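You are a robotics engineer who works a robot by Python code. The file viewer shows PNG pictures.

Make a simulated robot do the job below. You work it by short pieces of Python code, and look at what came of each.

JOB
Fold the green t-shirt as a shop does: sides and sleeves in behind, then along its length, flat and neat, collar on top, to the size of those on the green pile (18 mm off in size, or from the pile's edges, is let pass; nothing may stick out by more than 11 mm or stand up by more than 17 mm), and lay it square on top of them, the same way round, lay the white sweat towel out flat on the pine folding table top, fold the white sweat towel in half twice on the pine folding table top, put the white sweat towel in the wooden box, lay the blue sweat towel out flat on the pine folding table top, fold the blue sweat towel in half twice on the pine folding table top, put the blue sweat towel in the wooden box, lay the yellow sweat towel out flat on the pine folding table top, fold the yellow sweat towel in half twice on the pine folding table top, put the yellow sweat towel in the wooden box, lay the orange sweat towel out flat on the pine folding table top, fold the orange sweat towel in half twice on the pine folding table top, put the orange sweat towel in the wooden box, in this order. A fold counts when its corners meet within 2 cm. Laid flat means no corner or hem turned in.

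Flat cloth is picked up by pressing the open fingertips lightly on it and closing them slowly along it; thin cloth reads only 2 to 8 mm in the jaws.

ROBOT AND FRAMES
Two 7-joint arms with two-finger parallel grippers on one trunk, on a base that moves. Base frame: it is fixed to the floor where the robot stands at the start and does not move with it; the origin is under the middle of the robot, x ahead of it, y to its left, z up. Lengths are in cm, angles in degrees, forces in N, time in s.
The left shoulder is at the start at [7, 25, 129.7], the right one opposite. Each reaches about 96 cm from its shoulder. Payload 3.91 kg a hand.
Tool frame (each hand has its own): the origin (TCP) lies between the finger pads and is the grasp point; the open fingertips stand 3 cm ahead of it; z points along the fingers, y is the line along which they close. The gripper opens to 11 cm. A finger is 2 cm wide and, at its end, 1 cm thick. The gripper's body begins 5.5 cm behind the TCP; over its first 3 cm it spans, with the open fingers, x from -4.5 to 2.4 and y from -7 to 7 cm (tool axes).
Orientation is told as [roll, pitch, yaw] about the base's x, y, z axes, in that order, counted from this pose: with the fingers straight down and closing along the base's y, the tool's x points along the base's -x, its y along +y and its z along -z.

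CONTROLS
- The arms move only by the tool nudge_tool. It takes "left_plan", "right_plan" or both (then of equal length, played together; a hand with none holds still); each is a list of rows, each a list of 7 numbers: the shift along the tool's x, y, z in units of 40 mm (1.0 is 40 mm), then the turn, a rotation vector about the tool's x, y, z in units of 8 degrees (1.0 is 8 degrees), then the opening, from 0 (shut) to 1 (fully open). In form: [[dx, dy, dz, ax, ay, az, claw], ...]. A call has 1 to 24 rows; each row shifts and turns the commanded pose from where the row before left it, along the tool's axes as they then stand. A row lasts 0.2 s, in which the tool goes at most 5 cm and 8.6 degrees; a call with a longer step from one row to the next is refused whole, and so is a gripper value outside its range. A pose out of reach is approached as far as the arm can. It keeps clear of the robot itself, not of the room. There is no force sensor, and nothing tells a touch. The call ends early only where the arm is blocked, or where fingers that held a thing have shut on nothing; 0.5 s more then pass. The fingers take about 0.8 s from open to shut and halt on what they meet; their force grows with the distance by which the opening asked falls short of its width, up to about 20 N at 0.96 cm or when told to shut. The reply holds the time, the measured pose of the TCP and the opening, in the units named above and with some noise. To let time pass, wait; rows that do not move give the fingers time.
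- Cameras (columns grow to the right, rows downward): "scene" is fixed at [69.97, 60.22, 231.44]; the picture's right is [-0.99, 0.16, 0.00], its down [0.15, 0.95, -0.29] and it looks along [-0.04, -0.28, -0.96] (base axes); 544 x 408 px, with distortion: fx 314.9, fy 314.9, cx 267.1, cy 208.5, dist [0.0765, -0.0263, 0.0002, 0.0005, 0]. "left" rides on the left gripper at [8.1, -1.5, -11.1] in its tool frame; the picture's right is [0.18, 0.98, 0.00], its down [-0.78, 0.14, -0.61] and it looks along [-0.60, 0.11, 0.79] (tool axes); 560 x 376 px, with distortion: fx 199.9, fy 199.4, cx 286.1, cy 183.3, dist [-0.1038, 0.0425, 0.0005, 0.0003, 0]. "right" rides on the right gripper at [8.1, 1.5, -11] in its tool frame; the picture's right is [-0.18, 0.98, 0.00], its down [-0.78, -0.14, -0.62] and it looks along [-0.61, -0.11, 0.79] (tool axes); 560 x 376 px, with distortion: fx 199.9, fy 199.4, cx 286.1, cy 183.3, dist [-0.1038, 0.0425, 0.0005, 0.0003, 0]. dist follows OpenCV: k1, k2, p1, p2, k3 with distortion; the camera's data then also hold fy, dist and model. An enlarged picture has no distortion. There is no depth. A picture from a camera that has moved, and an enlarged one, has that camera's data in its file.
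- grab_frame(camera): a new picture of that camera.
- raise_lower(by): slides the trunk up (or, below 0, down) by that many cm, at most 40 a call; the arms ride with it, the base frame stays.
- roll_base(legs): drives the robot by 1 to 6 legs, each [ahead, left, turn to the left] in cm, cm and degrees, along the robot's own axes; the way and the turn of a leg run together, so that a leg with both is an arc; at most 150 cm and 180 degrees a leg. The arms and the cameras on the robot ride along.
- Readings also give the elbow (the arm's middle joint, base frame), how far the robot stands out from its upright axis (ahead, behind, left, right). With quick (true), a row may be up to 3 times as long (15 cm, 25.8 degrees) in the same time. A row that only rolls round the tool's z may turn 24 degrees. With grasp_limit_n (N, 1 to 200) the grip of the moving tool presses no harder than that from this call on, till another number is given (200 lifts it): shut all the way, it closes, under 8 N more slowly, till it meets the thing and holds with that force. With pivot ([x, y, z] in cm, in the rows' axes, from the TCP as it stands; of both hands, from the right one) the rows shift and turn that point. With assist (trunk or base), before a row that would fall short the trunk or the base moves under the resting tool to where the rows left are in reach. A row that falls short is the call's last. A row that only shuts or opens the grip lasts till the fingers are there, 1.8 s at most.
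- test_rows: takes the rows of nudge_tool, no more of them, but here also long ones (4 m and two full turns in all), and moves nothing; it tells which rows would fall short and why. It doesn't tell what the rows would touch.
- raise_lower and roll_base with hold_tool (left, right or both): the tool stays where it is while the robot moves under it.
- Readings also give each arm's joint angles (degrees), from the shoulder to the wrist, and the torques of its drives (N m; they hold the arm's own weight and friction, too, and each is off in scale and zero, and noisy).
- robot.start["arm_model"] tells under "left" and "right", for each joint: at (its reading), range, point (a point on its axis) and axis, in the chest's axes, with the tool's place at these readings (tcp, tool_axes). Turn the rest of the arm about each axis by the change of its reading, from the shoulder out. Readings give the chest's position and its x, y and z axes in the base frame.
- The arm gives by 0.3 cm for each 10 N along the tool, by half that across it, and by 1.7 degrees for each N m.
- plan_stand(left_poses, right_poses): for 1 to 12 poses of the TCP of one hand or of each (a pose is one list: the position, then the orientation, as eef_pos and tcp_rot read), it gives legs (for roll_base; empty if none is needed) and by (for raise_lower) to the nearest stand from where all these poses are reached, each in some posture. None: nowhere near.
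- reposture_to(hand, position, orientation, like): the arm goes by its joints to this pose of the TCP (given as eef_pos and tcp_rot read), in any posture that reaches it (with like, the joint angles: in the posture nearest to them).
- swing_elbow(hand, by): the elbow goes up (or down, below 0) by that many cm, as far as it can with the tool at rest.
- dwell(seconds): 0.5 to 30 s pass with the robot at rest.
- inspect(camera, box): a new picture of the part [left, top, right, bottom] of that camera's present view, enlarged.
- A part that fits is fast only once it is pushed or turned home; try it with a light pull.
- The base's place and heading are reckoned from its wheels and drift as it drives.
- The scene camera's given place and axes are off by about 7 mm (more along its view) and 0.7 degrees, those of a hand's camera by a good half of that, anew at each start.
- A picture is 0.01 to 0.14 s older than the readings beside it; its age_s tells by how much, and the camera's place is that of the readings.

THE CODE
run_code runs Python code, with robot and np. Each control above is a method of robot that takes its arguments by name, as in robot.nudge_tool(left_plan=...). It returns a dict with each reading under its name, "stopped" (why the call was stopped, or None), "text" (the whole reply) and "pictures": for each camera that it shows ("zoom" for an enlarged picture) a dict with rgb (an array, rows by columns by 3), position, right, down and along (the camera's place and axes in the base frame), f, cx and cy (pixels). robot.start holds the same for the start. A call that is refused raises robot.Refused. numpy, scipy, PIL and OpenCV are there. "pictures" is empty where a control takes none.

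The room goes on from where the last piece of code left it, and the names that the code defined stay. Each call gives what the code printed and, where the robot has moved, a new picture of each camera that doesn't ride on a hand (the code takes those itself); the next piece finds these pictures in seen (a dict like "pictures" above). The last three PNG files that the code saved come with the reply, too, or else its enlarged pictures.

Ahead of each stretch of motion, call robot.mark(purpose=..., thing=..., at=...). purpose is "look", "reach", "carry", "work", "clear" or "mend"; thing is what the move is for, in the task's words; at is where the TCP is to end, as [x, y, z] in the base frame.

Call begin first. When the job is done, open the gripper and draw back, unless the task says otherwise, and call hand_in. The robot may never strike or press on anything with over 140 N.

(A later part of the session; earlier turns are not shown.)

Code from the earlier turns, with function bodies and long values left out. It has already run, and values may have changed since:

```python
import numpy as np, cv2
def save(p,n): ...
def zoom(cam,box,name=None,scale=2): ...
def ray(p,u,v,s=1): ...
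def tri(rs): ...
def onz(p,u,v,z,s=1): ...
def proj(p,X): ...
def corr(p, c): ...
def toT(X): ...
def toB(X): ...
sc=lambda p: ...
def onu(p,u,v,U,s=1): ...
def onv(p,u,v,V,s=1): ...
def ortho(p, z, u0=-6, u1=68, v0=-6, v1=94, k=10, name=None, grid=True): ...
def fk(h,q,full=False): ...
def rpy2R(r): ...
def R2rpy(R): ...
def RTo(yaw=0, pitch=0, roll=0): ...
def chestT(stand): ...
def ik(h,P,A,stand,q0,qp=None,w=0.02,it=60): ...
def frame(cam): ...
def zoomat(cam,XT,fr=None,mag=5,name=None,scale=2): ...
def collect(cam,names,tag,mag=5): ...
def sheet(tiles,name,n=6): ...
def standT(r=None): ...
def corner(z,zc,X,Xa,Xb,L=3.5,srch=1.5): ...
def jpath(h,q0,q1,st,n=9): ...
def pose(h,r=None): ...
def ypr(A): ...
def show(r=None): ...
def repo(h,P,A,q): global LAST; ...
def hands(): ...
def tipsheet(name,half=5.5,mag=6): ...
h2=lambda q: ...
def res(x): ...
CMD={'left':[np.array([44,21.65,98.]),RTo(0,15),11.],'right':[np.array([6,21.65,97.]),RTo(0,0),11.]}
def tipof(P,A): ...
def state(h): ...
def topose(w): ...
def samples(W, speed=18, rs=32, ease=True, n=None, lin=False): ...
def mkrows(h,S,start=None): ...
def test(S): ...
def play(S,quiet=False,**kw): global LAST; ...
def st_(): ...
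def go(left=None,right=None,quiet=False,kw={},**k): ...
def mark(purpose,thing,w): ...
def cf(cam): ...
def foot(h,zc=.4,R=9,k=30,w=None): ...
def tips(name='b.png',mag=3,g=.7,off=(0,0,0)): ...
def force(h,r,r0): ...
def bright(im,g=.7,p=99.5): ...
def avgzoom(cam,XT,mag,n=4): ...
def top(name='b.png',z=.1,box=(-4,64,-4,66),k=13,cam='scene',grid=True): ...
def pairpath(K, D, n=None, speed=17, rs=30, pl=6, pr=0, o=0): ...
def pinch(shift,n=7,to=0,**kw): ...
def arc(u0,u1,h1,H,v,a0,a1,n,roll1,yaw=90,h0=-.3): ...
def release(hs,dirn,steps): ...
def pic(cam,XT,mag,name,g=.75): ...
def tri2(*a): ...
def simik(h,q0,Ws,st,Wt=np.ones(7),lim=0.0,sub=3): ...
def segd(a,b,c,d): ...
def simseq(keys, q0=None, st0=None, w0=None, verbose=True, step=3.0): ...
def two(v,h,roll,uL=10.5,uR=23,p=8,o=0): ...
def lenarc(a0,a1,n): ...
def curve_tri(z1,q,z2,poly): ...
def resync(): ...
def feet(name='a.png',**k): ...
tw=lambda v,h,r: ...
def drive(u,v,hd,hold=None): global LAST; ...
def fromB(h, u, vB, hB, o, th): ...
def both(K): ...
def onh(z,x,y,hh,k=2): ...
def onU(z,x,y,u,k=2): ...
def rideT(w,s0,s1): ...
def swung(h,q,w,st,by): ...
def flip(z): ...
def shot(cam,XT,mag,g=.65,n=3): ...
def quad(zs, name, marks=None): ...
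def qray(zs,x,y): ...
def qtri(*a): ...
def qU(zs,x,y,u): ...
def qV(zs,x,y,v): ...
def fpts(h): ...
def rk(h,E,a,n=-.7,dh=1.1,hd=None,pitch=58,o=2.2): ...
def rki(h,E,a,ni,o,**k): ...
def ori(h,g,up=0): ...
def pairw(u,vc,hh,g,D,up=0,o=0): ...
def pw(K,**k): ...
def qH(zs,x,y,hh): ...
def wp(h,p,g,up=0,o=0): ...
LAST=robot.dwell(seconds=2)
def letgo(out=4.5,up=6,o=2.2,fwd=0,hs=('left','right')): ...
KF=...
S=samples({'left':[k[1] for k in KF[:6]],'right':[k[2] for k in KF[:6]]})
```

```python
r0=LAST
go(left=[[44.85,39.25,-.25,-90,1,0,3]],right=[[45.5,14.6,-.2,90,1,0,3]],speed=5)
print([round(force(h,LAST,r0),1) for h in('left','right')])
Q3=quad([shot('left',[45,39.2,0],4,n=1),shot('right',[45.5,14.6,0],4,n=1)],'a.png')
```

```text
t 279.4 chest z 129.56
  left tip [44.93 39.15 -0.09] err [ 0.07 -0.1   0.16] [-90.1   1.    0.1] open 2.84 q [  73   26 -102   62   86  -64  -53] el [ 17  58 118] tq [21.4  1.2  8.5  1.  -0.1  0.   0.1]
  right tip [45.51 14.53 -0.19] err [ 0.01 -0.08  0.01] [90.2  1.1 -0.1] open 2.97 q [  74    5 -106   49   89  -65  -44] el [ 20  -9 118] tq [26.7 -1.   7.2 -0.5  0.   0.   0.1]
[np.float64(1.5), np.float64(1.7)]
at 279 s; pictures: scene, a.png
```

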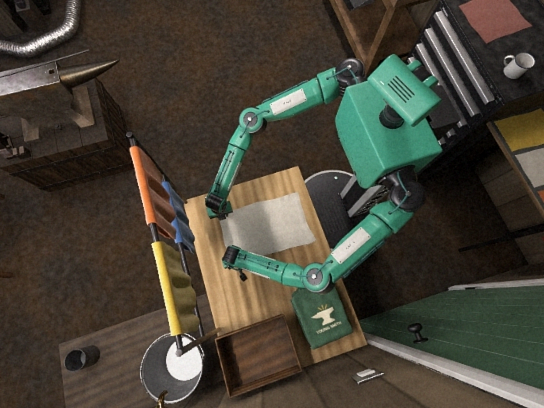

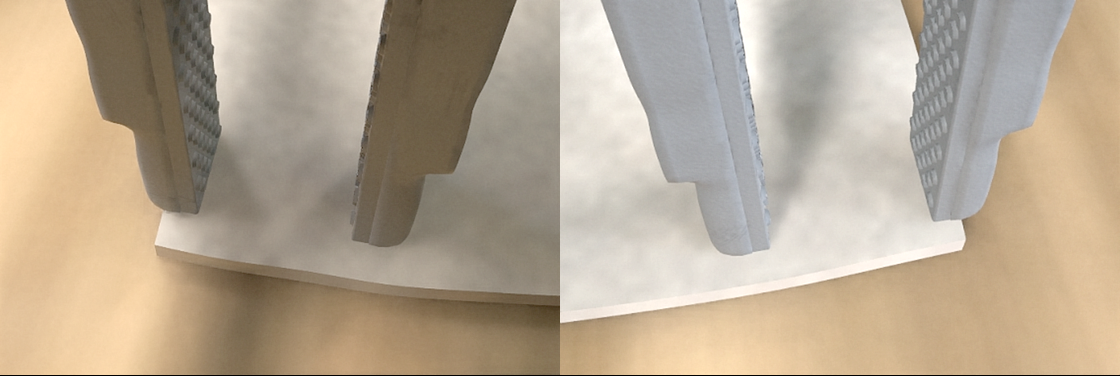

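```python
mark('work','white sweat towel',[43.6,39.25,-.55,-90,1,0,0])
S={}
for h,hh in(('left',-.58),('right',-.48)):
    w=state(h);rows=[np.r_[w[0]-.02,w[1],hh,w[3:]]]
    for s in np.arange(1,9)/8: rows.append(np.r_[w[0]-1.3*s,w[1],hh,w[3:6],w[6]*(1-s)])
    S[h]=np.array(rows)
play(S)
print([round(force(h,LAST,r0),1) for h in('left','right')])
Q3=quad([shot('left',[44,39.2,.5],5,n=1),shot('right',[44.5,14.6,.5],5,n=1),shot('right',[44,39.2,.5],6,n=1),shot('left',[44.5,14.6,.5],6,n=1)],'a.png')
```

```text
t 281.5 chest z 129.52
  left tip [43.79 39.15 -0.16] err [ 0.23 -0.09  0.42] [-90.1   1.2   0.2] open 0.0 q [  73   28 -103   65   85  -64  -51] el [ 16  59 119] tq [18.7  1.6  6.5  2.   0.1 -0.4  0.1]
  right tip [44.36 14.5  -0.29] err [ 0.15 -0.08  0.19] [89.8  0.7 -0.2] open 0.15 q [  74    6 -108   52   90  -64  -40] el [ 21 -10 118] tq [23.7 -1.9  6.6  0.8  0.3 -0.2  0.1]
[np.float64(6.2), np.float64(6.0)]
at 282 s; pictures: scene, a.png
```

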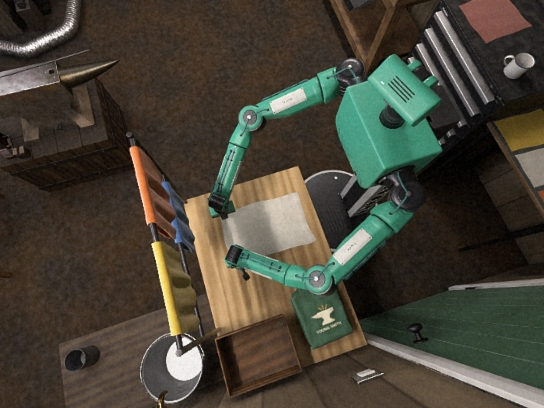

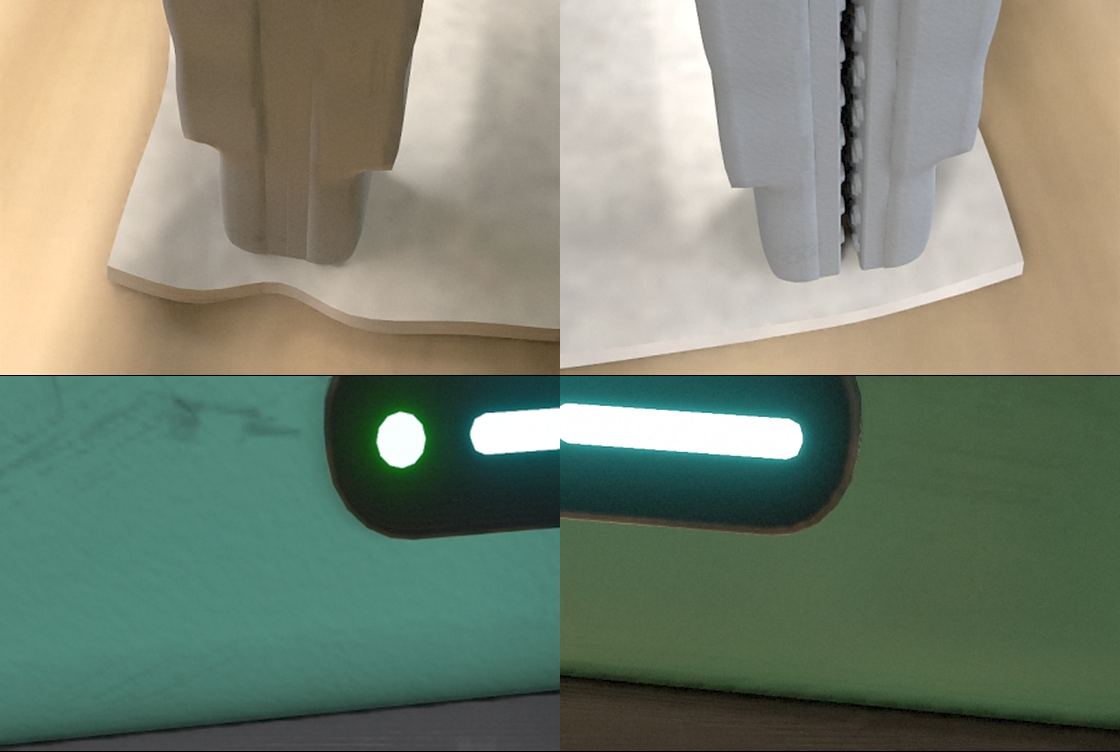

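```python
mark('mend','white sweat towel',[43.6,39.25,1.6,-90,1,0,0])
wl=state('left');wr=state('right');wl[2]=wr[2]=1.6
go(left=[wl],right=[wr],speed=5)
Q3=quad([shot('left',[44,39.2,.5],3.5,n=1),shot('right',[44.5,14.6,.5],3.5,n=1)],'a.png')
top('b.png',z=0)
```

```text
t 282.9 chest z 129.54
  left tip [43.56 39.21  1.75] err [ 0.02 -0.03  0.15] [-90.    1.2  -0.1] open 0.0 q [  75   29 -103   67   86  -65  -50] el [ 16  60 120] tq [21.7  1.4  9.6  1.  -0.1  0.   0. ]
  right tip [44.27 14.59  1.62] err [0.07 0.01 0.02] [89.8  0.7  0. ] open 0.11 q [  76    7 -108   55   90  -66  -39] el [ 21 -11 119] tq [26.6 -1.   8.2 -0.4  0.2  0.1  0. ]
at 283 s; pictures: scene, a.png, b.png
```

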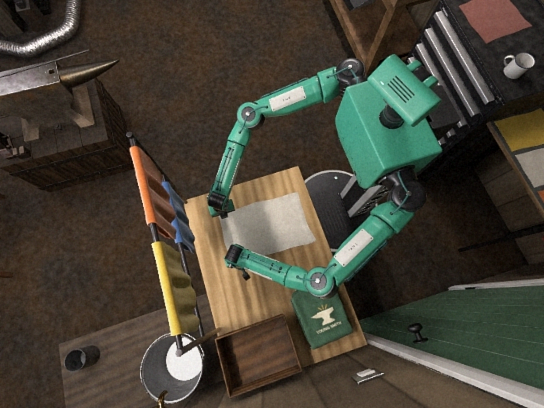

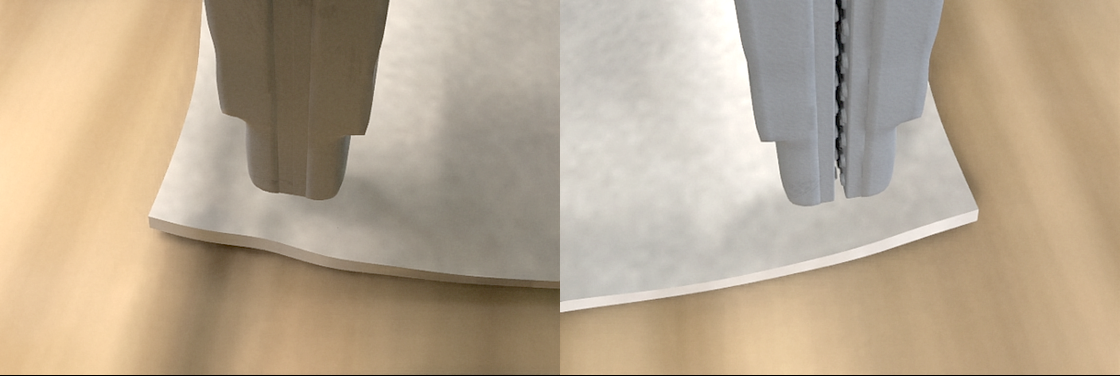

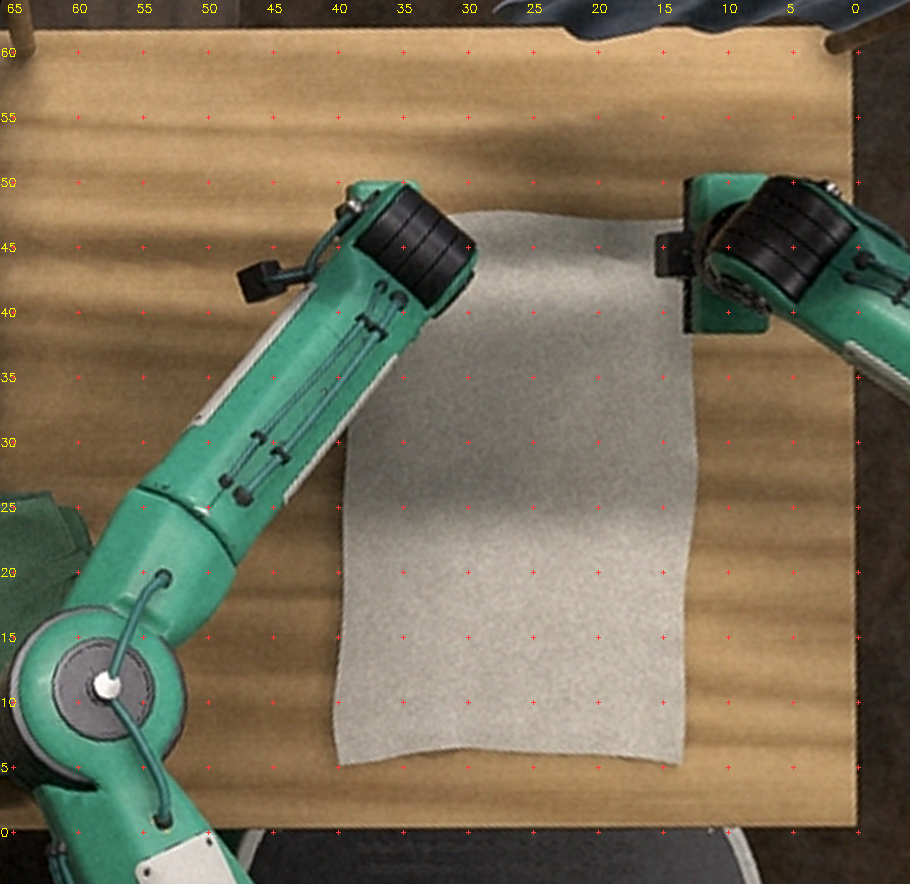

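```python
go(left=[[45.2,39.25,1.3,-90,1,-3,4],[45.2,39.25,-.55,-90,1,-3,4]],right=[[45.85,14.6,1.3,90,1,3,4],[45.85,14.6,-.48,90,1,3,4]],speed=3.5)
print([round(force(h,LAST,r0),1) for h in('left','right')])
Q3=quad([shot('left',[45,39.2,0],4,n=1),shot('right',[45.5,14.6,0],4,n=1)],'a.png')
```

```text
t 284.9 chest z 129.56
  left tip [45.32 39.23 -0.3 ] err [ 0.12 -0.01  0.25] [-90.    1.2  -3. ] open 4.05 q [  72   24 -102   56   89  -67  -57] el [ 17  57 118] tq [20.8  1.   8.   0.2 -0.1  0.2  0. ]
  right tip [45.95 14.55 -0.41] err [ 0.1  -0.04  0.07] [89.8  0.8  3.1] open 3.96 q [  73    2 -105   42   93  -68  -48] el [ 20  -7 117] tq [25.9 -2.3  6.5 -0.5  0.1  0.1  0. ]
[np.float64(2.6), np.float64(2.9)]
at 285 s; pictures: scene, a.png
```

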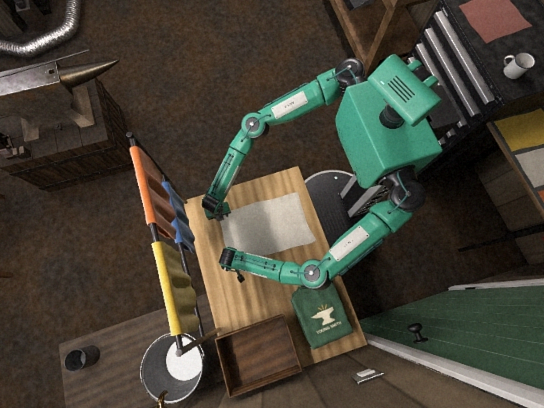

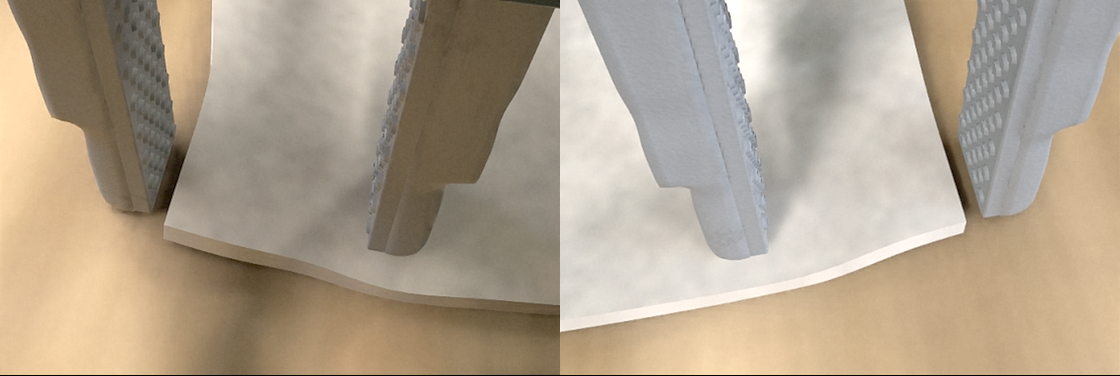

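```python
mark('work','white sweat towel',[43.4,39.25,-.5,-90,1,-3,0])
pinch({'left':[-1.05,0,-.03],'right':[-1.05,0,-.03]},n=5,to=1.9)
print([round(force(h,LAST,r0),1) for h in('left','right')])
Q3=quad([shot('left',[44.5,39.2,0.5],4,n=1),shot('right',[45,14.6,0.5],4,n=1)],'a.png')
```

```text
t 286.3 chest z 129.55
  left tip [44.37 39.13 -0.25] err [ 0.23 -0.13  0.33] [-90.    0.9  -3.1] open 1.87 q [  73   25 -102   59   88  -67  -55] el [ 17  58 118] tq [19.8  2.   7.5  1.3 -0.  -0.1 -0. ]
  right tip [44.83 14.55 -0.39] err [ 0.02 -0.05  0.12] [89.9  1.   2.8] open 1.89 q [  73    4 -106   47   91  -67  -45] el [ 20  -9 117] tq [24.8 -1.   6.2  0.6  0.1 -0.1  0.1]
[np.float64(4.2), np.float64(4.8)]
at 286 s; pictures: scene, a.png
```

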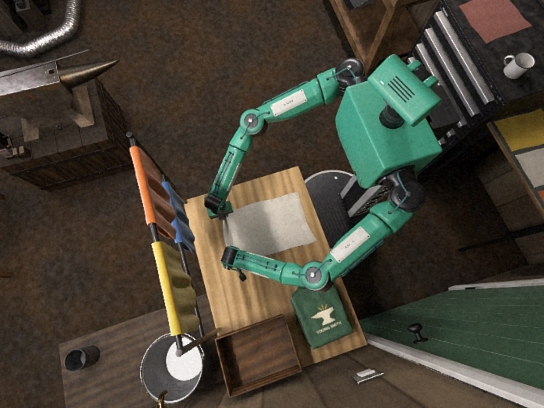

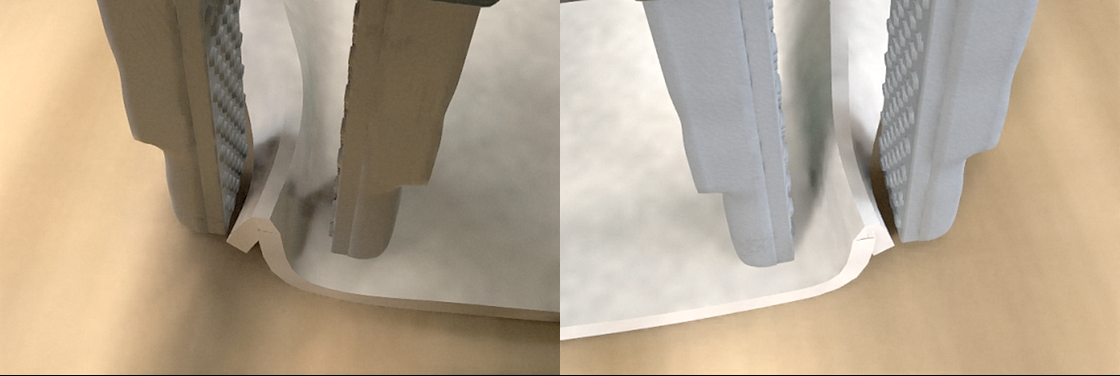

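```python
pinch({'left':[-.6,0,.1],'right':[-.6,0,.1]},n=4,to=0)
go(left=[[43.2,39.25,2.5,-90,2,-3,0]],right=[[43.8,14.6,2.5,90,2,3,0]],speed=7)
Q3=quad([shot('left',[43.5,39.2,3],4,n=1),shot('right',[44,14.6,3],4,n=1)],'a.png')
```

```text
t 287.5 chest z 129.55
  left tip [43.74 39.15 -0.22] err [ 0.19 -0.1   0.26] [-90.   1.  -3.] open 0.79 q [  73   26 -102   61   88  -67  -54] el [ 16  58 118] tq [19.5  2.3  7.6  1.5  0.  -0.3  0. ]
  right tip [44.25 14.62 -0.36] err [0.04 0.01 0.05] [90.   1.1  2.9] open 0.77 q [  73    5 -106   48   91  -67  -44] el [ 20  -9 118] tq [25.  -1.2  6.3  0.2  0.1 -0.   0. ]
t 288.7 chest z 129.49
  left tip [43.29 39.18  2.61] err [ 0.08 -0.06  0.11] [-90.    2.2  -2.9] open 0.64 q [  75   29 -102   66   89  -68  -52] el [ 16  60 120] tq [21.3  1.8  9.8  1.6 -0.2  0.1  0.1]
  right tip [43.84 14.57  2.49] err [ 0.06 -0.03 -0.01] [90.   2.   3.2] open 0.66 q [  76    7 -106   54   93  -68  -42] el [ 21 -11 120] tq [27.5 -0.7  8.2 -0.7  0.1 -0.1  0. ]
at 289 s; pictures: scene, a.png
```

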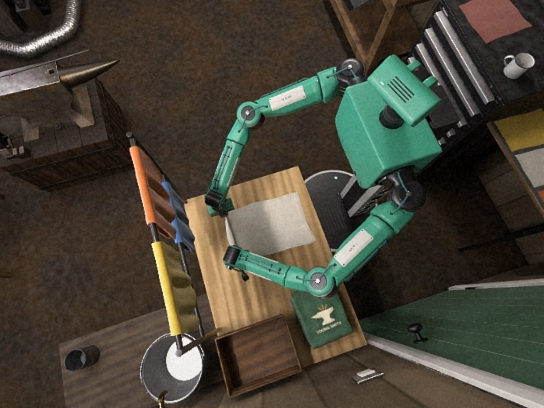

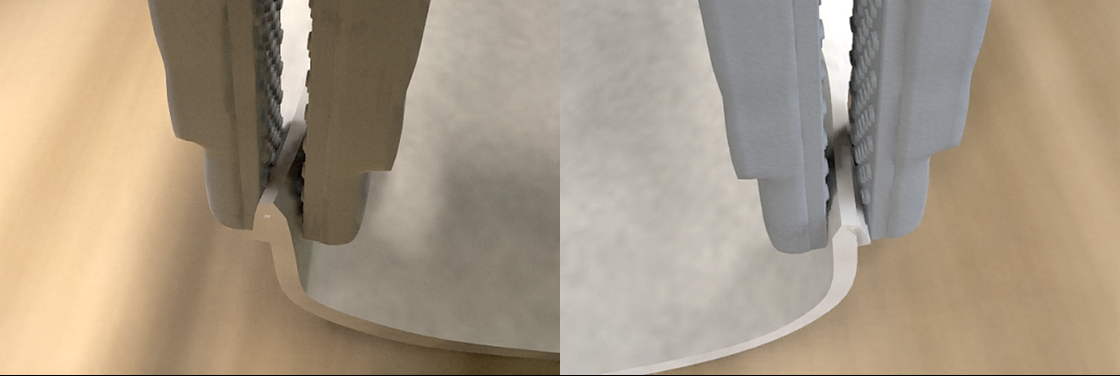

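```python
mark('work','white sweat towel',[8.2,39.25,1.6,-90,2,36,0])
AR=[(39.5,8.5,0),(32,13.5,8),(24,14,18),(16,10.5,28),(11,5.5,34),(8.8,2.8,36)]
def f1(AR,vl,vr,dul=0,dur=0):
    n=len(AR);L=[];R=[]
    for i,(u,hh,r) in enumerate(AR):
        s=(i+1)/n
        L.append([u+dul[0]+(dul[1]-dul[0])*s,vl[0]+(vl[1]-vl[0])*s,hh,-90,2,r,0]);R.append([u+dur[0]+(dur[1]-dur[0])*s,vr[0]+(vr[1]-vr[0])*s,hh,90,2,-r,0])
    return {'left':L,'right':R}
S=samples(f1(AR,(39.25,39.25),(14.6,15.1),(0,0),(.6,0)),speed=14);print(test(S));play(S)
Q3=quad([shot('left',[8,39.2,1.5],3.5,n=1),shot('right',[8,15,1.5],3.5,n=1)],'a.png')
top('b.png',z=0)
```

```text
left 19 rows, max step 2.9 3.4
right 19 rows, max step 3.0 3.4
every row is in reach
t 293.3 chest z 129.49
  left tip [ 8.85 39.22  2.89] err [ 0.05 -0.01  0.09] [-90.2   2.3  36. ] open 0.62 q [  55   56 -122  138   -9  -79   20] el [  0  74 115] tq [ 9.2  6.2  5.1  9.  -0.7 -0.1 -0. ]
  right tip [ 8.79 15.04  2.77] err [-0.01 -0.05 -0.04] [ 90.    1.7 -36.1] open 0.64 q [  70    6 -132  126   20  -97   49] el [ 19 -11 115] tq [16.1 -1.4  7.1  5.2 -0.3 -0.3 -0.1]
at 293 s; pictures: scene, a.png, b.png
```

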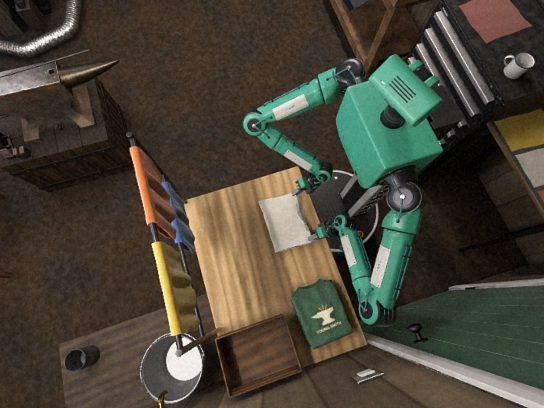

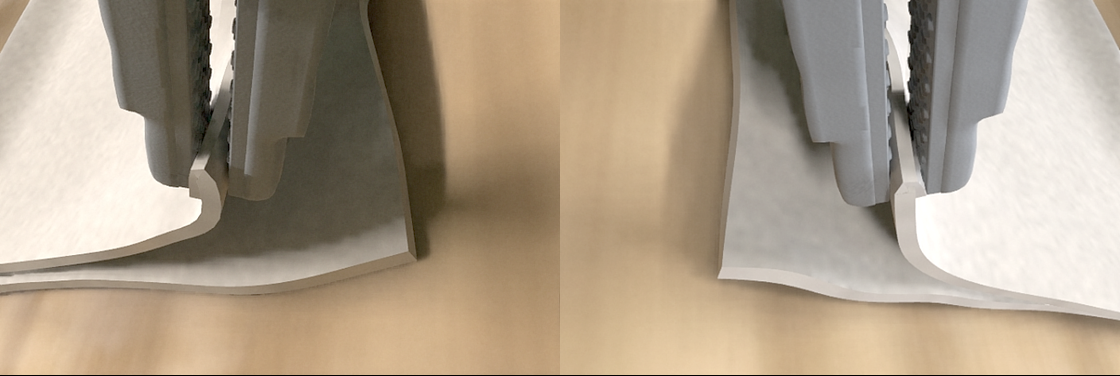

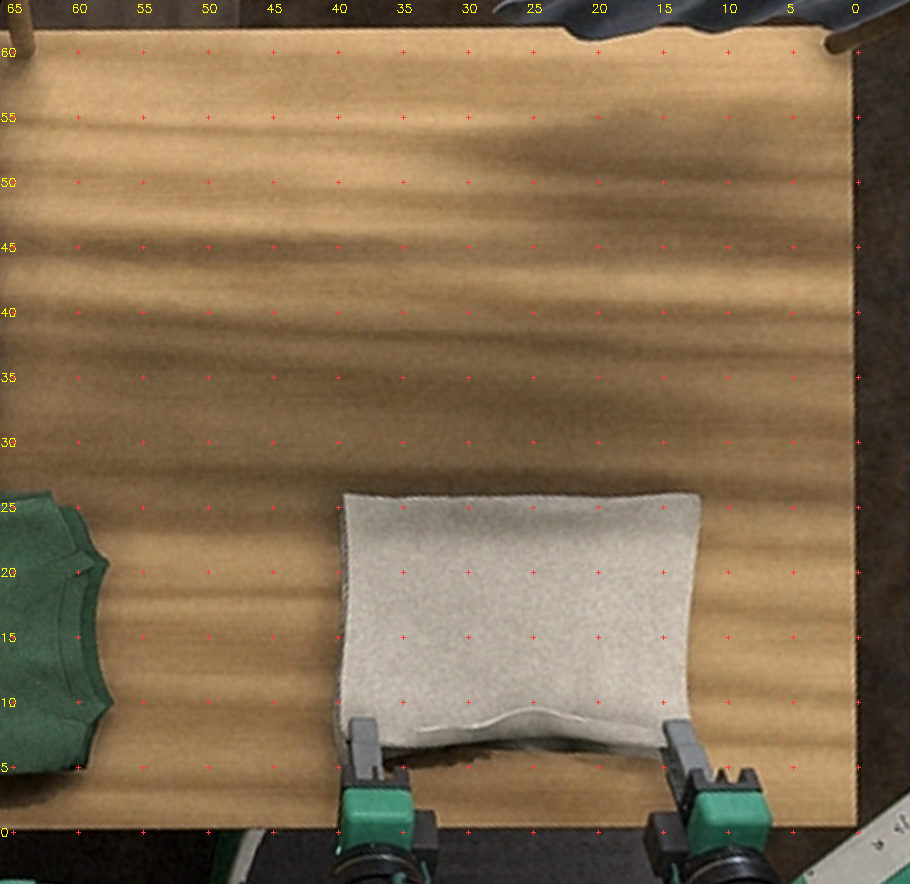

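```python
print(qH(Q3,412,254,0),qH(Q3,722,268,0),qH(Q3,250,288,0),qH(Q3,900,296,0))
def opn(hs,o,n=4,extra=(0,0,0)):
    S={}
    for h in hs:
        w=state(h);A=CMD[h][1];y=A[:,1]*np.sign(A[2,1]);o0=max(w[6],LAST[h+'_opening'])
        S[h]=np.array([np.r_[w[:3]+y*(o-o0)/2*s+np.array(extra)*s,w[3:6],o0+(o-o0)*s] for s in np.arange(1,n+1)/n])
    return S
go(left=[[8.2,39.4,1.3,-90,2,38,0]],right=[[8.2,15.1,1.3,90,2,-38,0]],speed=5,quiet=True)
play(opn(('left','right'),3.0))
Q3=quad([shot('left',[8,39.2,1.5],3.5,n=1),shot('right',[8,15,1.5],3.5,n=1)],'a.png')
top('b.png',z=.4,box=(-4,34,4,48),k=22)
```

```text
[ 5.07 40.7   0.  ] [ 5.63 13.25  0.  ] [ 9.29 41.24  0.  ] [10.4  12.89  0.  ]
t 295.9 chest z 129.58
  left tip [ 9.17 39.39  2.1 ] err [ 0.04 -0.04  0.08] [-89.8   2.2  37.9] open 3.01 q [  53   55 -122  136  -12  -79   21] el [  0  74 114] tq [ 8.4  6.2  4.9  9.7 -0.9 -0.2  0. ]
  right tip [ 9.15 14.96  1.94] err [ 0.03 -0.1  -0.08] [ 90.    1.7 -37.9] open 3.04 q [  69    6 -133  124   18  -97   50] el [ 19 -10 114] tq [15.5 -1.9  6.9  5.9 -0.2 -0.5  0. ]
at 296 s; pictures: scene, a.png, b.png
```

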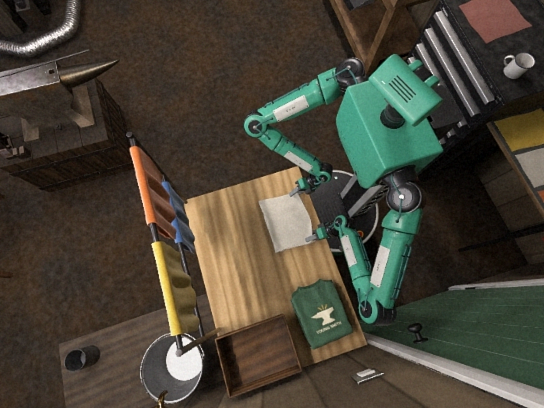

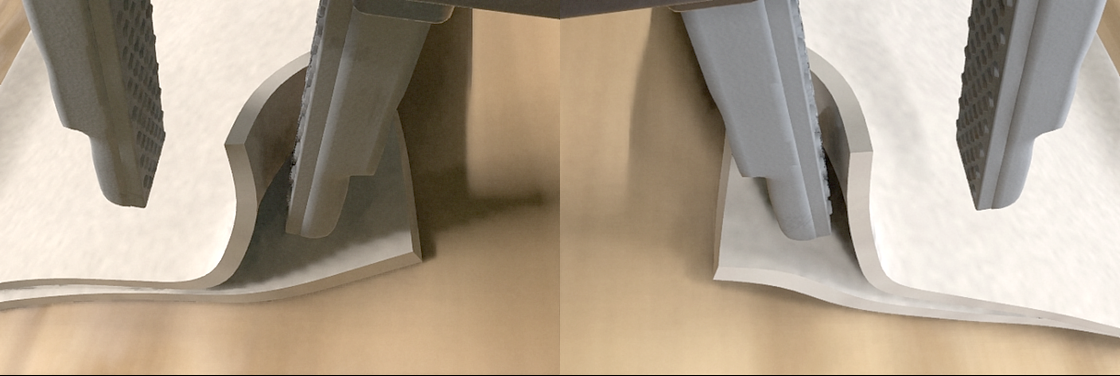

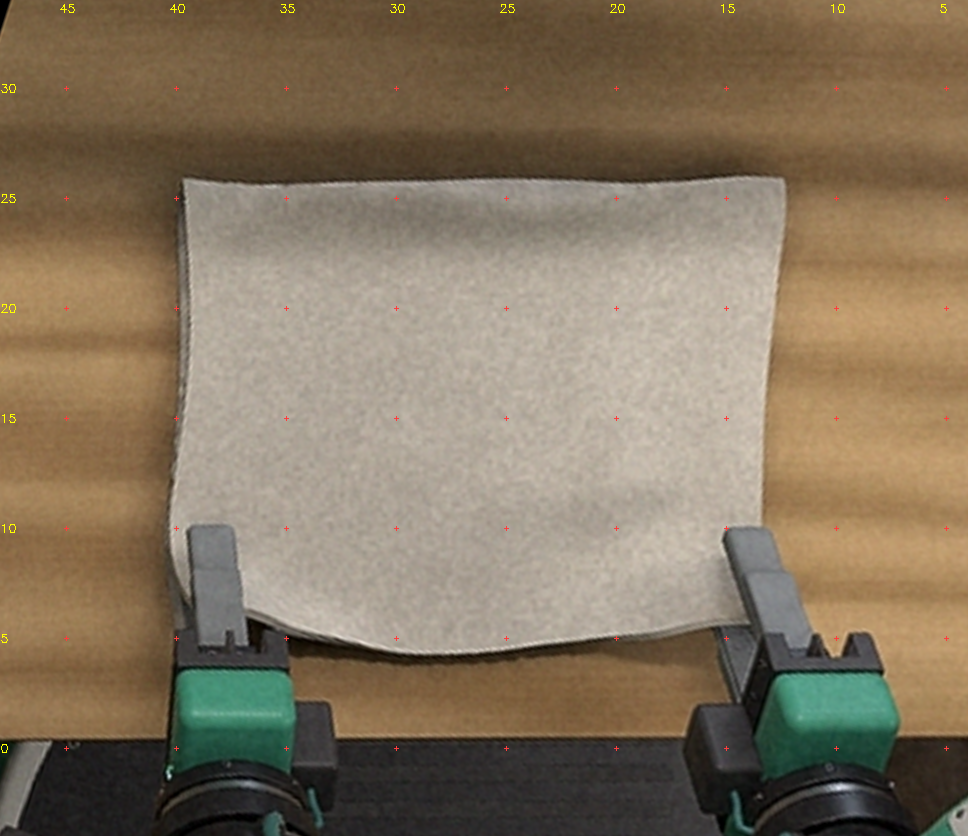

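```python
mark('clear','white sweat towel',[5,39.4,8,-90,2,15,3])
go(left=[[6.6,39.4,2.1,-90,2,36,3],[4.8,39.4,3.0,-90,2,30,3],[5,39.4,8,-90,2,15,3]],right=[[6.6,15,2.1,90,2,-36,3],[4.8,15,3.0,90,2,-30,3],[5,15,8,90,2,-15,3]],speed=8)
top('b.png',z=.4,box=(-4,34,4,48),k=22)
Q3=quad([shot('left',[6,39.2,.5],3.5,n=1),shot('right',[6,15,.5],3.5,n=1)],'a.png')
print('left far')
simseq([('way',[16,42,7,-135,4,5,5],[6,25,7,45,4,-5,5],None),('pinch',[21.7,38,0,-180,5,3,5],[7,38,0,0,5,-3,5],None),('top',[21.7,27,9,-180,5,-15,0],[7,27,9,0,5,15,0],None),('end',[21.7,17,2,-180,5,-36,0],[7,17,2,0,5,36,0],None),('out',[21.7,12,4,-180,5,-30,3],[7,12,4,0,5,30,3],None),('nose',[15,27,1,-180,0,25,5],[12,5,15,20,5,10,3],None),('box',[46,79,5,-180,0,0,0],None,None)],step=2);
print('left near')
simseq([('way',[6,42,7,-45,4,5,5],[16,25,7,135,4,-5,5],None),('pinch',[7,38,0,0,5,-3,5],[21.7,38,0,180,5,3,5],None),('top',[7,27,9,0,5,15,0],[21.7,27,9,180,5,-15,0],None),('end',[7,17,2,0,5,36,0],[21.7,17,2,180,5,-36,0],None),('out',[7,12,4,0,5,30,3],[21.7,12,4,180,5,-30,3],None),('nose',[15,27,1,0,0,-25,5],[25,5,15,140,5,0,3],None),('box',[46,79,5,0,0,0,0],None,None)],step=2);
```

```text
!! t: 298.4
left_eef_pos: [40.11, 35.36, 88.33]
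left_tcp_rot: [22.3, -2.1, -81.8]
left_opening: 3.01
left_joint angles: [59.3, 57.9, -120.2, 143.9, 9.9, -77.7, 14.4]
left_joint torques: [8.57, 5.05, 4.85, 8.96, -0.44, -0.09, 0.09]
left_elbow: [31.7, 70.19, 117.1]
left hand out of reach, approached as far as the arm can: row 7 (row 7: joint 4 at its end (1 is at the shoulder); short by 1.6 cm and 4.0 degrees)
right_eef_pos: [43.72, 11.02, 89.83]
right_tcp_rot: [-18.7, -1.9, 98.1]
right_opening: 3.04
right_joint angles: [73.2, 11.6, -122.1, 132.8, 37.7, -88.6, 42.9]
right_joint torques: [16.08, -0.75, 7.21, 4.92, -0.16, -0.09, 0.07]
right_elbow: [63.39, -15.39, 117.09]
left joints allow a turn ab
t 298.4 chest z 129.54
  left tip [ 4.94 39.27  4.99] err [0. 0. 0.] [-89.9   2.1  22.3] open 3.01 q [  59   58 -120  144   10  -78   14] el [  0  75 117] tq [ 8.6  5.   4.8  9.  -0.4 -0.1  0.1]
  right tip [ 4.92 14.86  6.42] err [0. 0. 0.] [ 90.    1.9 -18.7] open 3.04 q [  73   12 -122  133   38  -89   43] el [ 20 -14 117] tq [16.1 -0.8  7.2  4.9 -0.2 -0.1  0.1]
left far
way      err  0.0 gap  23 Lelv  77 L [  90   57 -127  125   68  -54  -62] [  5  74 128] R [  62    4 -102  116   53  -94   70] [ 18  -9 110]
pinch    err  0.0 gap  18 Lelv  74 L [  86   39 -129  106   80  -50 -111] [ 14  66 126] R [ 48 -12 -97  86  45 -94 102] [ 11   3 104]
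top      err  0.0 gap  18 Lelv  65 L [  94   17 -124  105   89  -72  -94] [ 21  52 131] R [ 51  12 -90 121  44 -88 104] [ 13 -14 105]
end      err  0.0 gap  18 Lelv  50 L [  82  -11 -129   76   95  -88  -94] [ 21  33 123] R [ 41  41 -93 125  35 -48  89] [  3 -33 106]
out      err  0.0 gap  18 Lelv  33 L [  83  -13 -125   75   96  -87  -94] [ 20  32 124] R [ 44  46 -93 131  38 -54  88] [  3 -36 109]
nose     err  0.0 gap  16 Lelv  66 L [  80   40 -128  117   59  -31  -91] [ 13  66 123] R [ 69  48 -92 136  66 -77  69] [  9 -36 119]
box      err  7.3 gap  40 Lelv  74 L [  61   48  -68   47   70  -71 -172] [  7  71 117] R [ 69  48 -92 136  66 -77  69] [  9 -36 119]
left near
way      err  0.0 gap  23 Lelv  77 L [  61   64 -105  141   42  -76   41] [ -2  77 120] R [  86    5 -118  106   75  -58  -29] [ 22 -10 126]
pinch    err  0.0 gap  18 Lelv  77 L [ 48  56 -98 131  37 -72  84] [ -1  74 113] R [  75  -19 -118   61   93  -67  -98] [ 18   6 119]
top      err  0.0 gap  18 Lelv  73 L [  55   26  -94  130   52 -112  103] [ 12  58 108] R [  85   10 -113   97   87  -52  -92] [ 22 -13 125]
end      err  0.0 gap  17 Lelv  56 L [  61   -3 -112   99   67 -112  113] [ 17  38 110] R [  72   32 -114  102   87  -29 -114] [ 16 -27 118]
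out      err  0.0 gap  17 Lelv  37 L [  62   -7 -108   98   67 -110  113] [ 17  36 111] R [  78   36 -116  106   87  -35 -113] [ 15 -30 122]
nose     err  0.0 gap  17 Lelv  70 L [  60   47 -103  117   61  -46   75] [  7  70 115] R [  95   34 -115  110   91  -65  -65] [ 17 -29 132]
box      err  0.2 gap  39 Lelv  75 L [ 71  33 -96  10 103 -72 -25] [ 15  62 118] R [  95   34 -115  110   91  -65  -65] [ 17 -29 132]
at 298 s; pictures: scene, b.png, a.png
```

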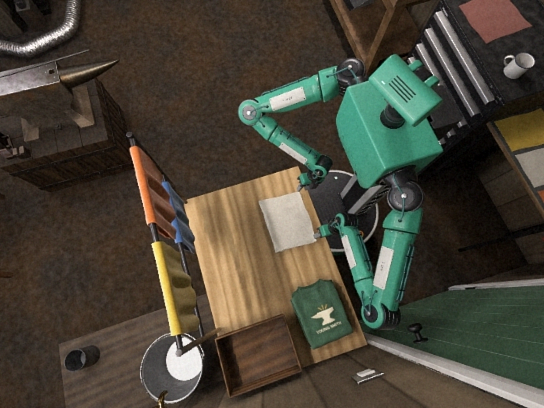

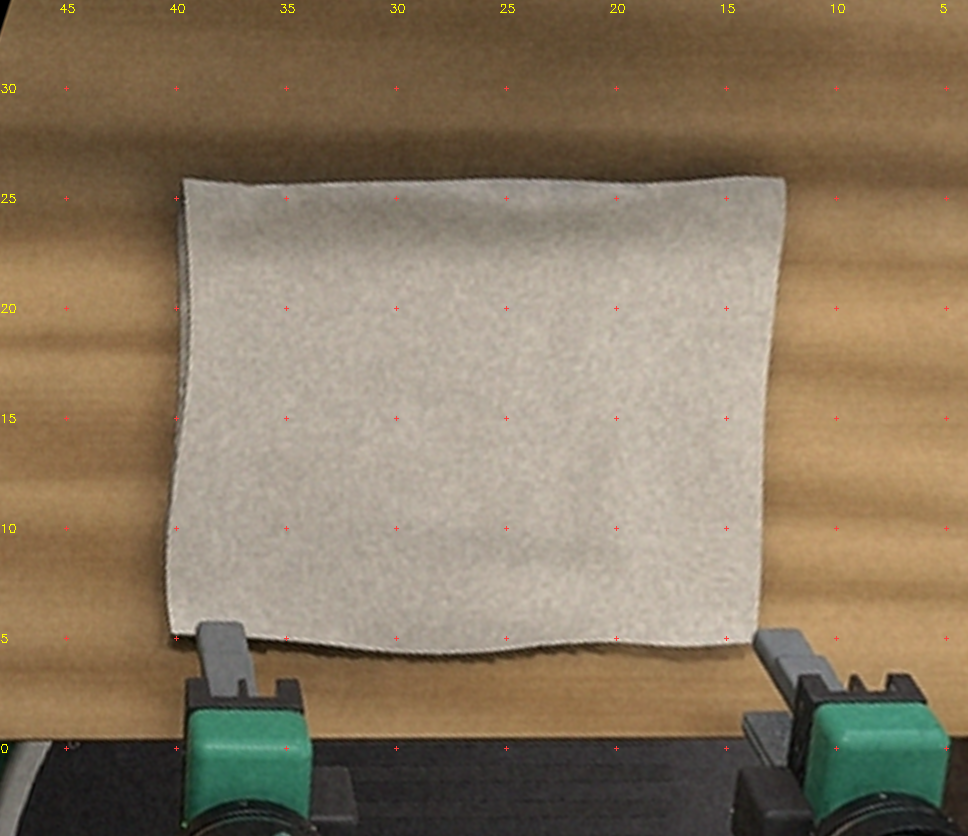

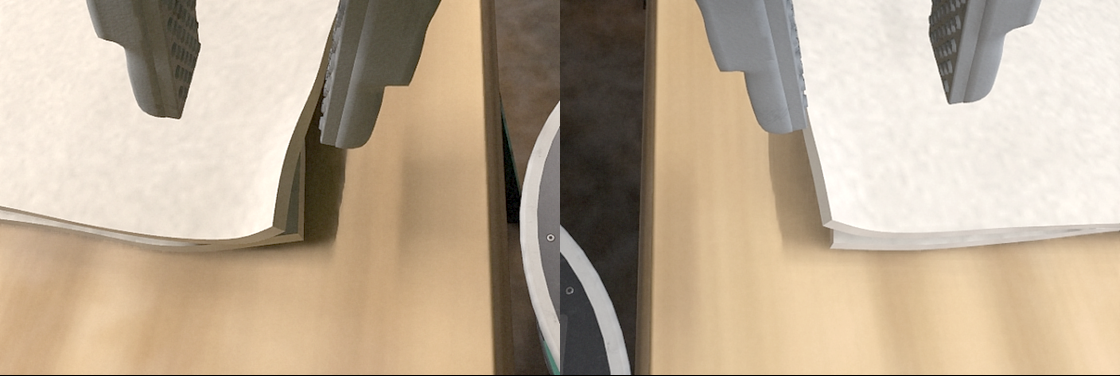

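```python
WL=[[6.8,41,7,-45,4,5,5],[6.8,38.6,3.2,0,4,-5,5]];WR=[[16,25,8,135,4,-5,5],[22.5,37.6,3.6,180,4,5,5]]
S=samples({'left':WL+[[7,27,9,0,4,15,0],[7,17.5,2,0,4,36,0],[7,12,4,0,4,30,3]],'right':WR+[[22.5,27,9,180,4,-15,0],[22.5,16.5,2,180,4,-36,0],[22.5,11,4,180,4,-30,3]]});print(test(S))
mark('reach','white sweat towel',WL[-1])
go(left=WL,right=WR,speed=18,rs=34)
feet('a.png',zc=.3)
```

```text
left 26 rows, max step 4.8 8.3
right 26 rows, max step 4.6 8.6
every row is in reach
t 302.9 chest z 129.65
  left tip [ 6.76 38.62  3.23] err [-0.04  0.01  0.03] [-0.1  4.  -4.8] open 4.91 q [ 51  59 -97 135  42 -72  82] el [ -2  75 116] tq [ 9.9  7.   7.   7.9 -0.2  0.3  0. ]
  right tip [22.44 37.59  3.55] err [-0.05 -0.   -0.05] [-179.9    4.3    5. ] open 4.82 q [  78  -17 -115   64   92  -72  -97] el [ 19   6 121] tq [22.  -2.9  8.7 -0.4  0.  -0.1  0.1]
at 303 s; pictures: scene, a.png
```

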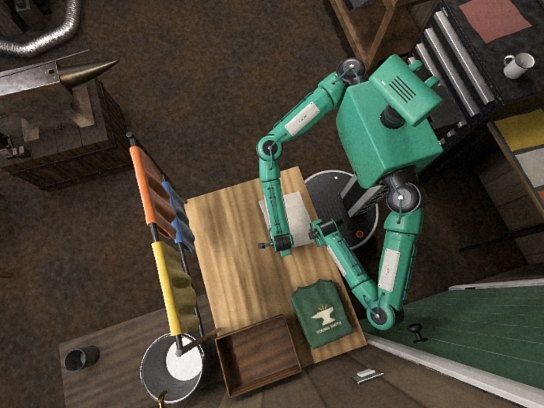

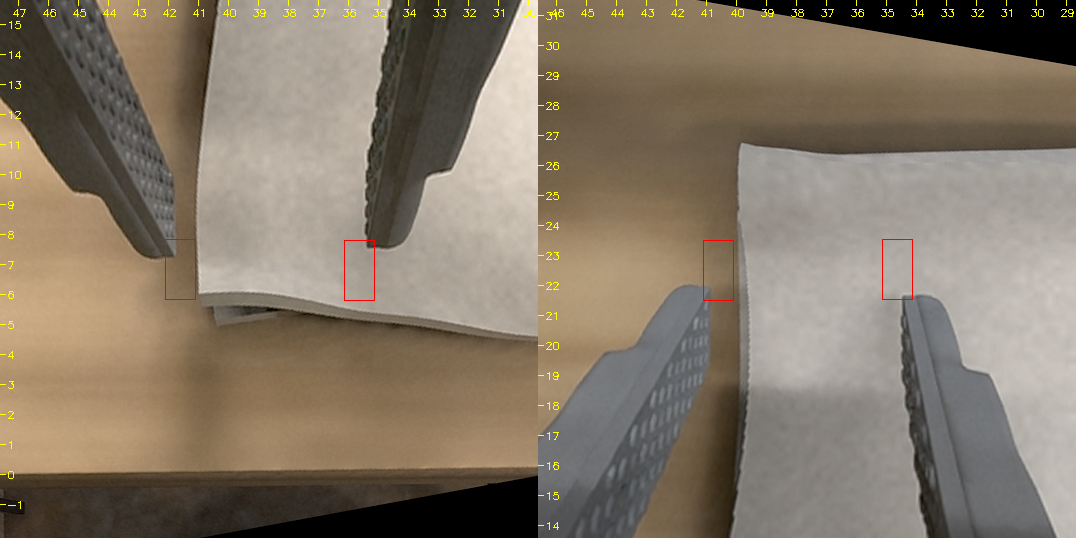

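```python
r0=LAST
go(left=[[7.0,38.7,-.35,0,3,-5,5]],right=[[22.5,37.7,-.35,180,3,5,5]],speed=5)
print([round(force(h,LAST,r0),1) for h in('left','right')])
Q3=quad([shot('left',[7,38.7,0.5],3.5,n=1),shot('right',[22.5,37.7,0.5],3.5,n=1)],'a.png')
```

```text
t 304.7 chest z 129.57
  left tip [ 7.02 38.74 -0.14] err [0.01 0.06 0.21] [ 0.   3.2 -5.4] open 4.91 q [ 49  58 -99 130  41 -68  82] el [ -2  75 114] tq [8.3 7.  5.3 6.4 0.1 0.2 0. ]
  right tip [22.46 37.73 -0.28] err [-0.03  0.03  0.07] [-180.     3.3    5. ] open 4.84 q [  73  -18 -114   60   87  -71  -98] el [ 18   6 118] tq [19.8 -5.2  7.6  0.2  0.2  0.1 -0. ]
[np.float64(6.3), np.float64(3.4)]
at 305 s; pictures: scene, a.png
```

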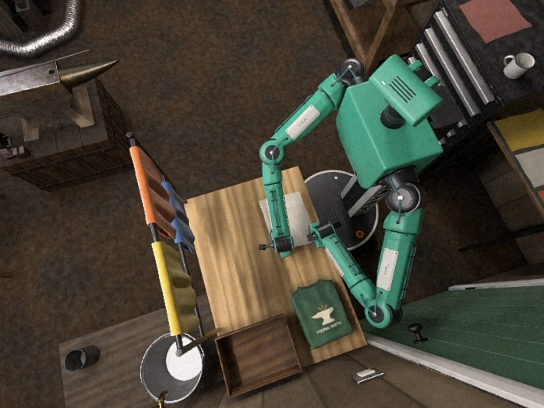

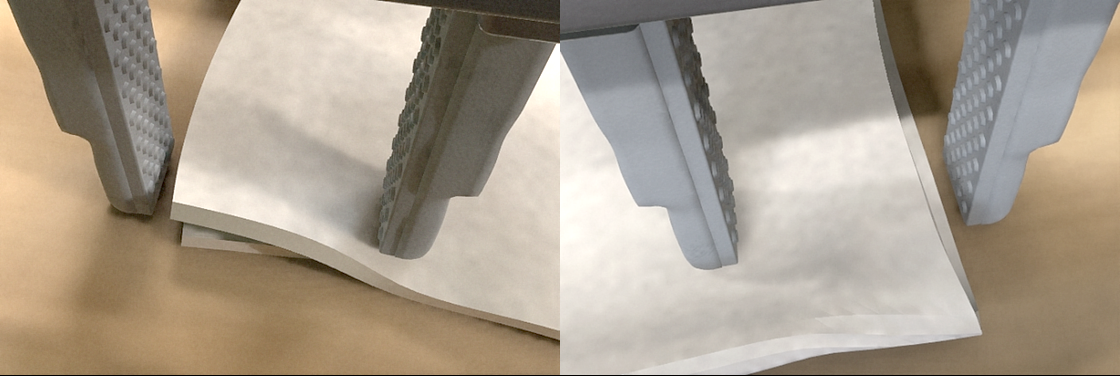

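```python
mark('work','white sweat towel',[7,36.8,-.2,0,3,-5,0])
pinch({'left':[0,-1.35,.05],'right':[0,-1.35,-.06]},n=6,to=2.3)
print([round(force(h,LAST,r0),1) for h in('left','right')])
Q3=quad([shot('left',[7,37.7,1],3.5,n=1),shot('right',[22.5,36.7,1],3.5,n=1)],'a.png')
```

```text
t 306.3 chest z 129.55
  left tip [ 7.01 37.49 -0.08] err [-0.    0.15  0.22] [ 0.   3.2 -5.3] open 2.29 q [ 49  56 -99 130  41 -69  83] el [ -1  74 114] tq [ 8.2  4.7  5.3  7.4 -0.1  0.4  0.1]
  right tip [22.4  36.54 -0.23] err [-0.09  0.19  0.18] [-179.9    3.1    4.9] open 2.31 q [  73  -16 -114   63   86  -71  -97] el [ 18   5 118] tq [19.6 -2.6  6.5  0.2  0.1 -0.1  0.1]
[np.float64(4.6), np.float64(6.1)]
at 306 s; pictures: scene, a.png
```

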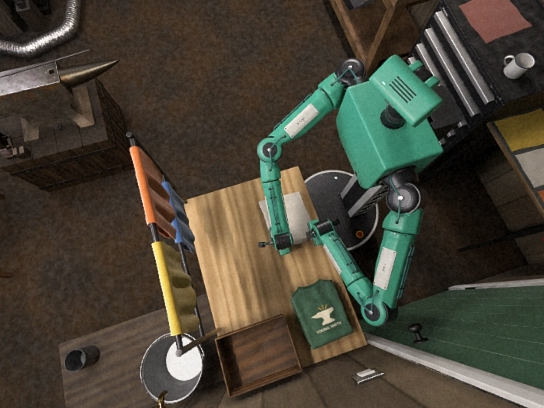

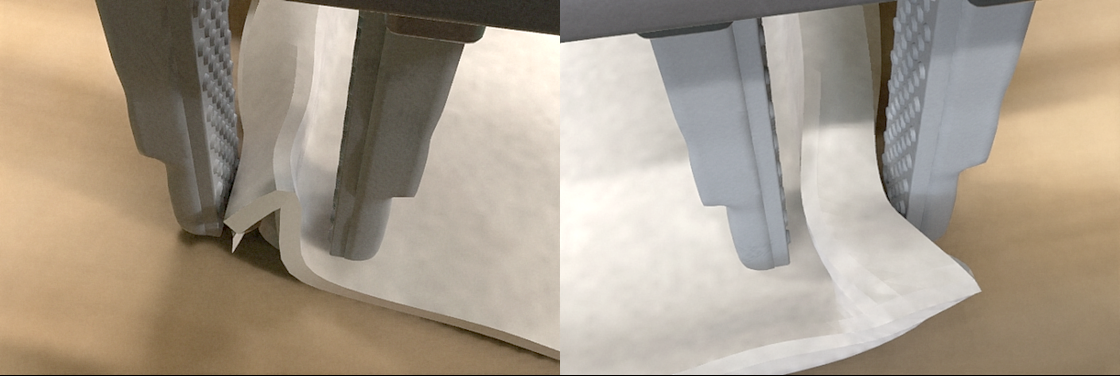

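```python
pinch({'left':[0,-.6,.15],'right':[0,-.6,.15]},n=4,to=0)
go(left=[[7,36.2,3,0,3,-4,0]],right=[[22.5,35.2,3,180,3,4,0]],speed=7)
Q3=quad([shot('left',[7,36.2,3],3.5,n=1),shot('right',[22.5,35.2,3],3.5,n=1)],'a.png')
```

```text
t 307.4 chest z 129.55
  left tip [ 7.03 36.9   0.08] err [0.04 0.16 0.23] [ 0.1  2.9 -5.2] open 0.97 q [ 49  55 -99 130  41 -70  84] el [  0  74 113] tq [ 8.6  5.9  5.   7.5  0.2  0.4 -0. ]
  right tip [22.41 35.97 -0.16] err [-0.07  0.23  0.1 ] [-179.9    3.3    5.1] open 1.32 q [  73  -15 -114   64   86  -71  -96] el [ 18   4 118] tq [19.4 -2.4  6.5 -0.4  0.  -0.3  0. ]
t 309.0 chest z 129.55
  left tip [ 7.   36.34  3.06] err [-0.02  0.17  0.06] [-0.2  3.3 -4.4] open 0.81 q [ 51  55 -97 134  43 -75  85] el [  0  74 114] tq [9.6 5.7 6.1 8.3 0.1 0.1 0. ]
  right tip [22.49 35.29  2.98] err [-0.    0.11 -0.02] [-179.9    3.2    4.2] open 1.23 q [  76  -12 -112   70   86  -72  -94] el [ 19   3 120] tq [23.1 -2.9  9.4 -0.7 -0.1 -0.1 -0.1]
at 309 s; pictures: scene, a.png
```

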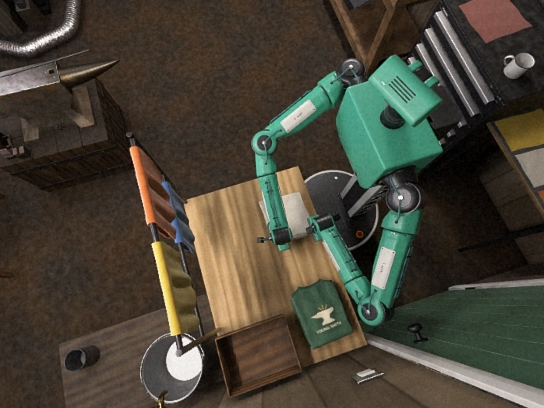

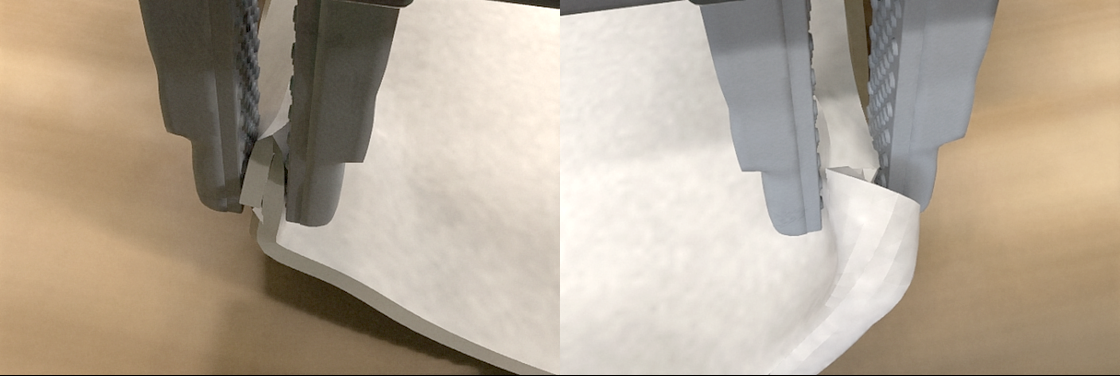

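```python
def f2(AR,cl,cr,ul,ur,p=3):
    return {'left':[[ul,cl+d,hh,0,p,r,0] for d,hh,r in AR],'right':[[ur,cr+d,hh,180,p,-r,0] for d,hh,r in AR]}
AR2=[(6,6.3,2),(1,7.8,12),(-4,7,24),(-7.2,4.8,33),(-8.8,3.0,37)]
mark('work','white sweat towel',[7,18.1,2.2,0,3,37,0])
S=samples(f2(AR2,27.3,26.2,7,22.5),speed=11,rs=28);print(test(S));play(S)
Q3=quad([shot('left',[7,17.5,2],3,n=1),shot('right',[22.5,16.5,2],3,n=1)],'a.png')
top('b.png',z=.8,box=(-4,34,4,48),k=22)
```

```text
left 13 rows, max step 2.3 5.0
right 13 rows, max step 2.3 5.0
every row is in reach
t 312.0 chest z 129.47
  left tip [ 7.   18.4   2.99] err [-0.02 -0.09 -0.  ] [-0.4  3.2 36.9] open 0.77 q [  71   -5 -119  101   77 -103  116] el [ 19  37 116] tq [14.1 -4.1  9.3  5.8  0.9 -0.3  0.1]
  right tip [22.44 17.27  2.98] err [-0.04 -0.13 -0.01] [-179.8    3.3  -36.9] open 1.3 q [  69   34 -107  103   83  -33 -114] el [ 14 -28 116] tq [21.4  2.  10.2  2.7 -0.   0.7  0.1]
at 312 s; pictures: scene, a.png, b.png
```

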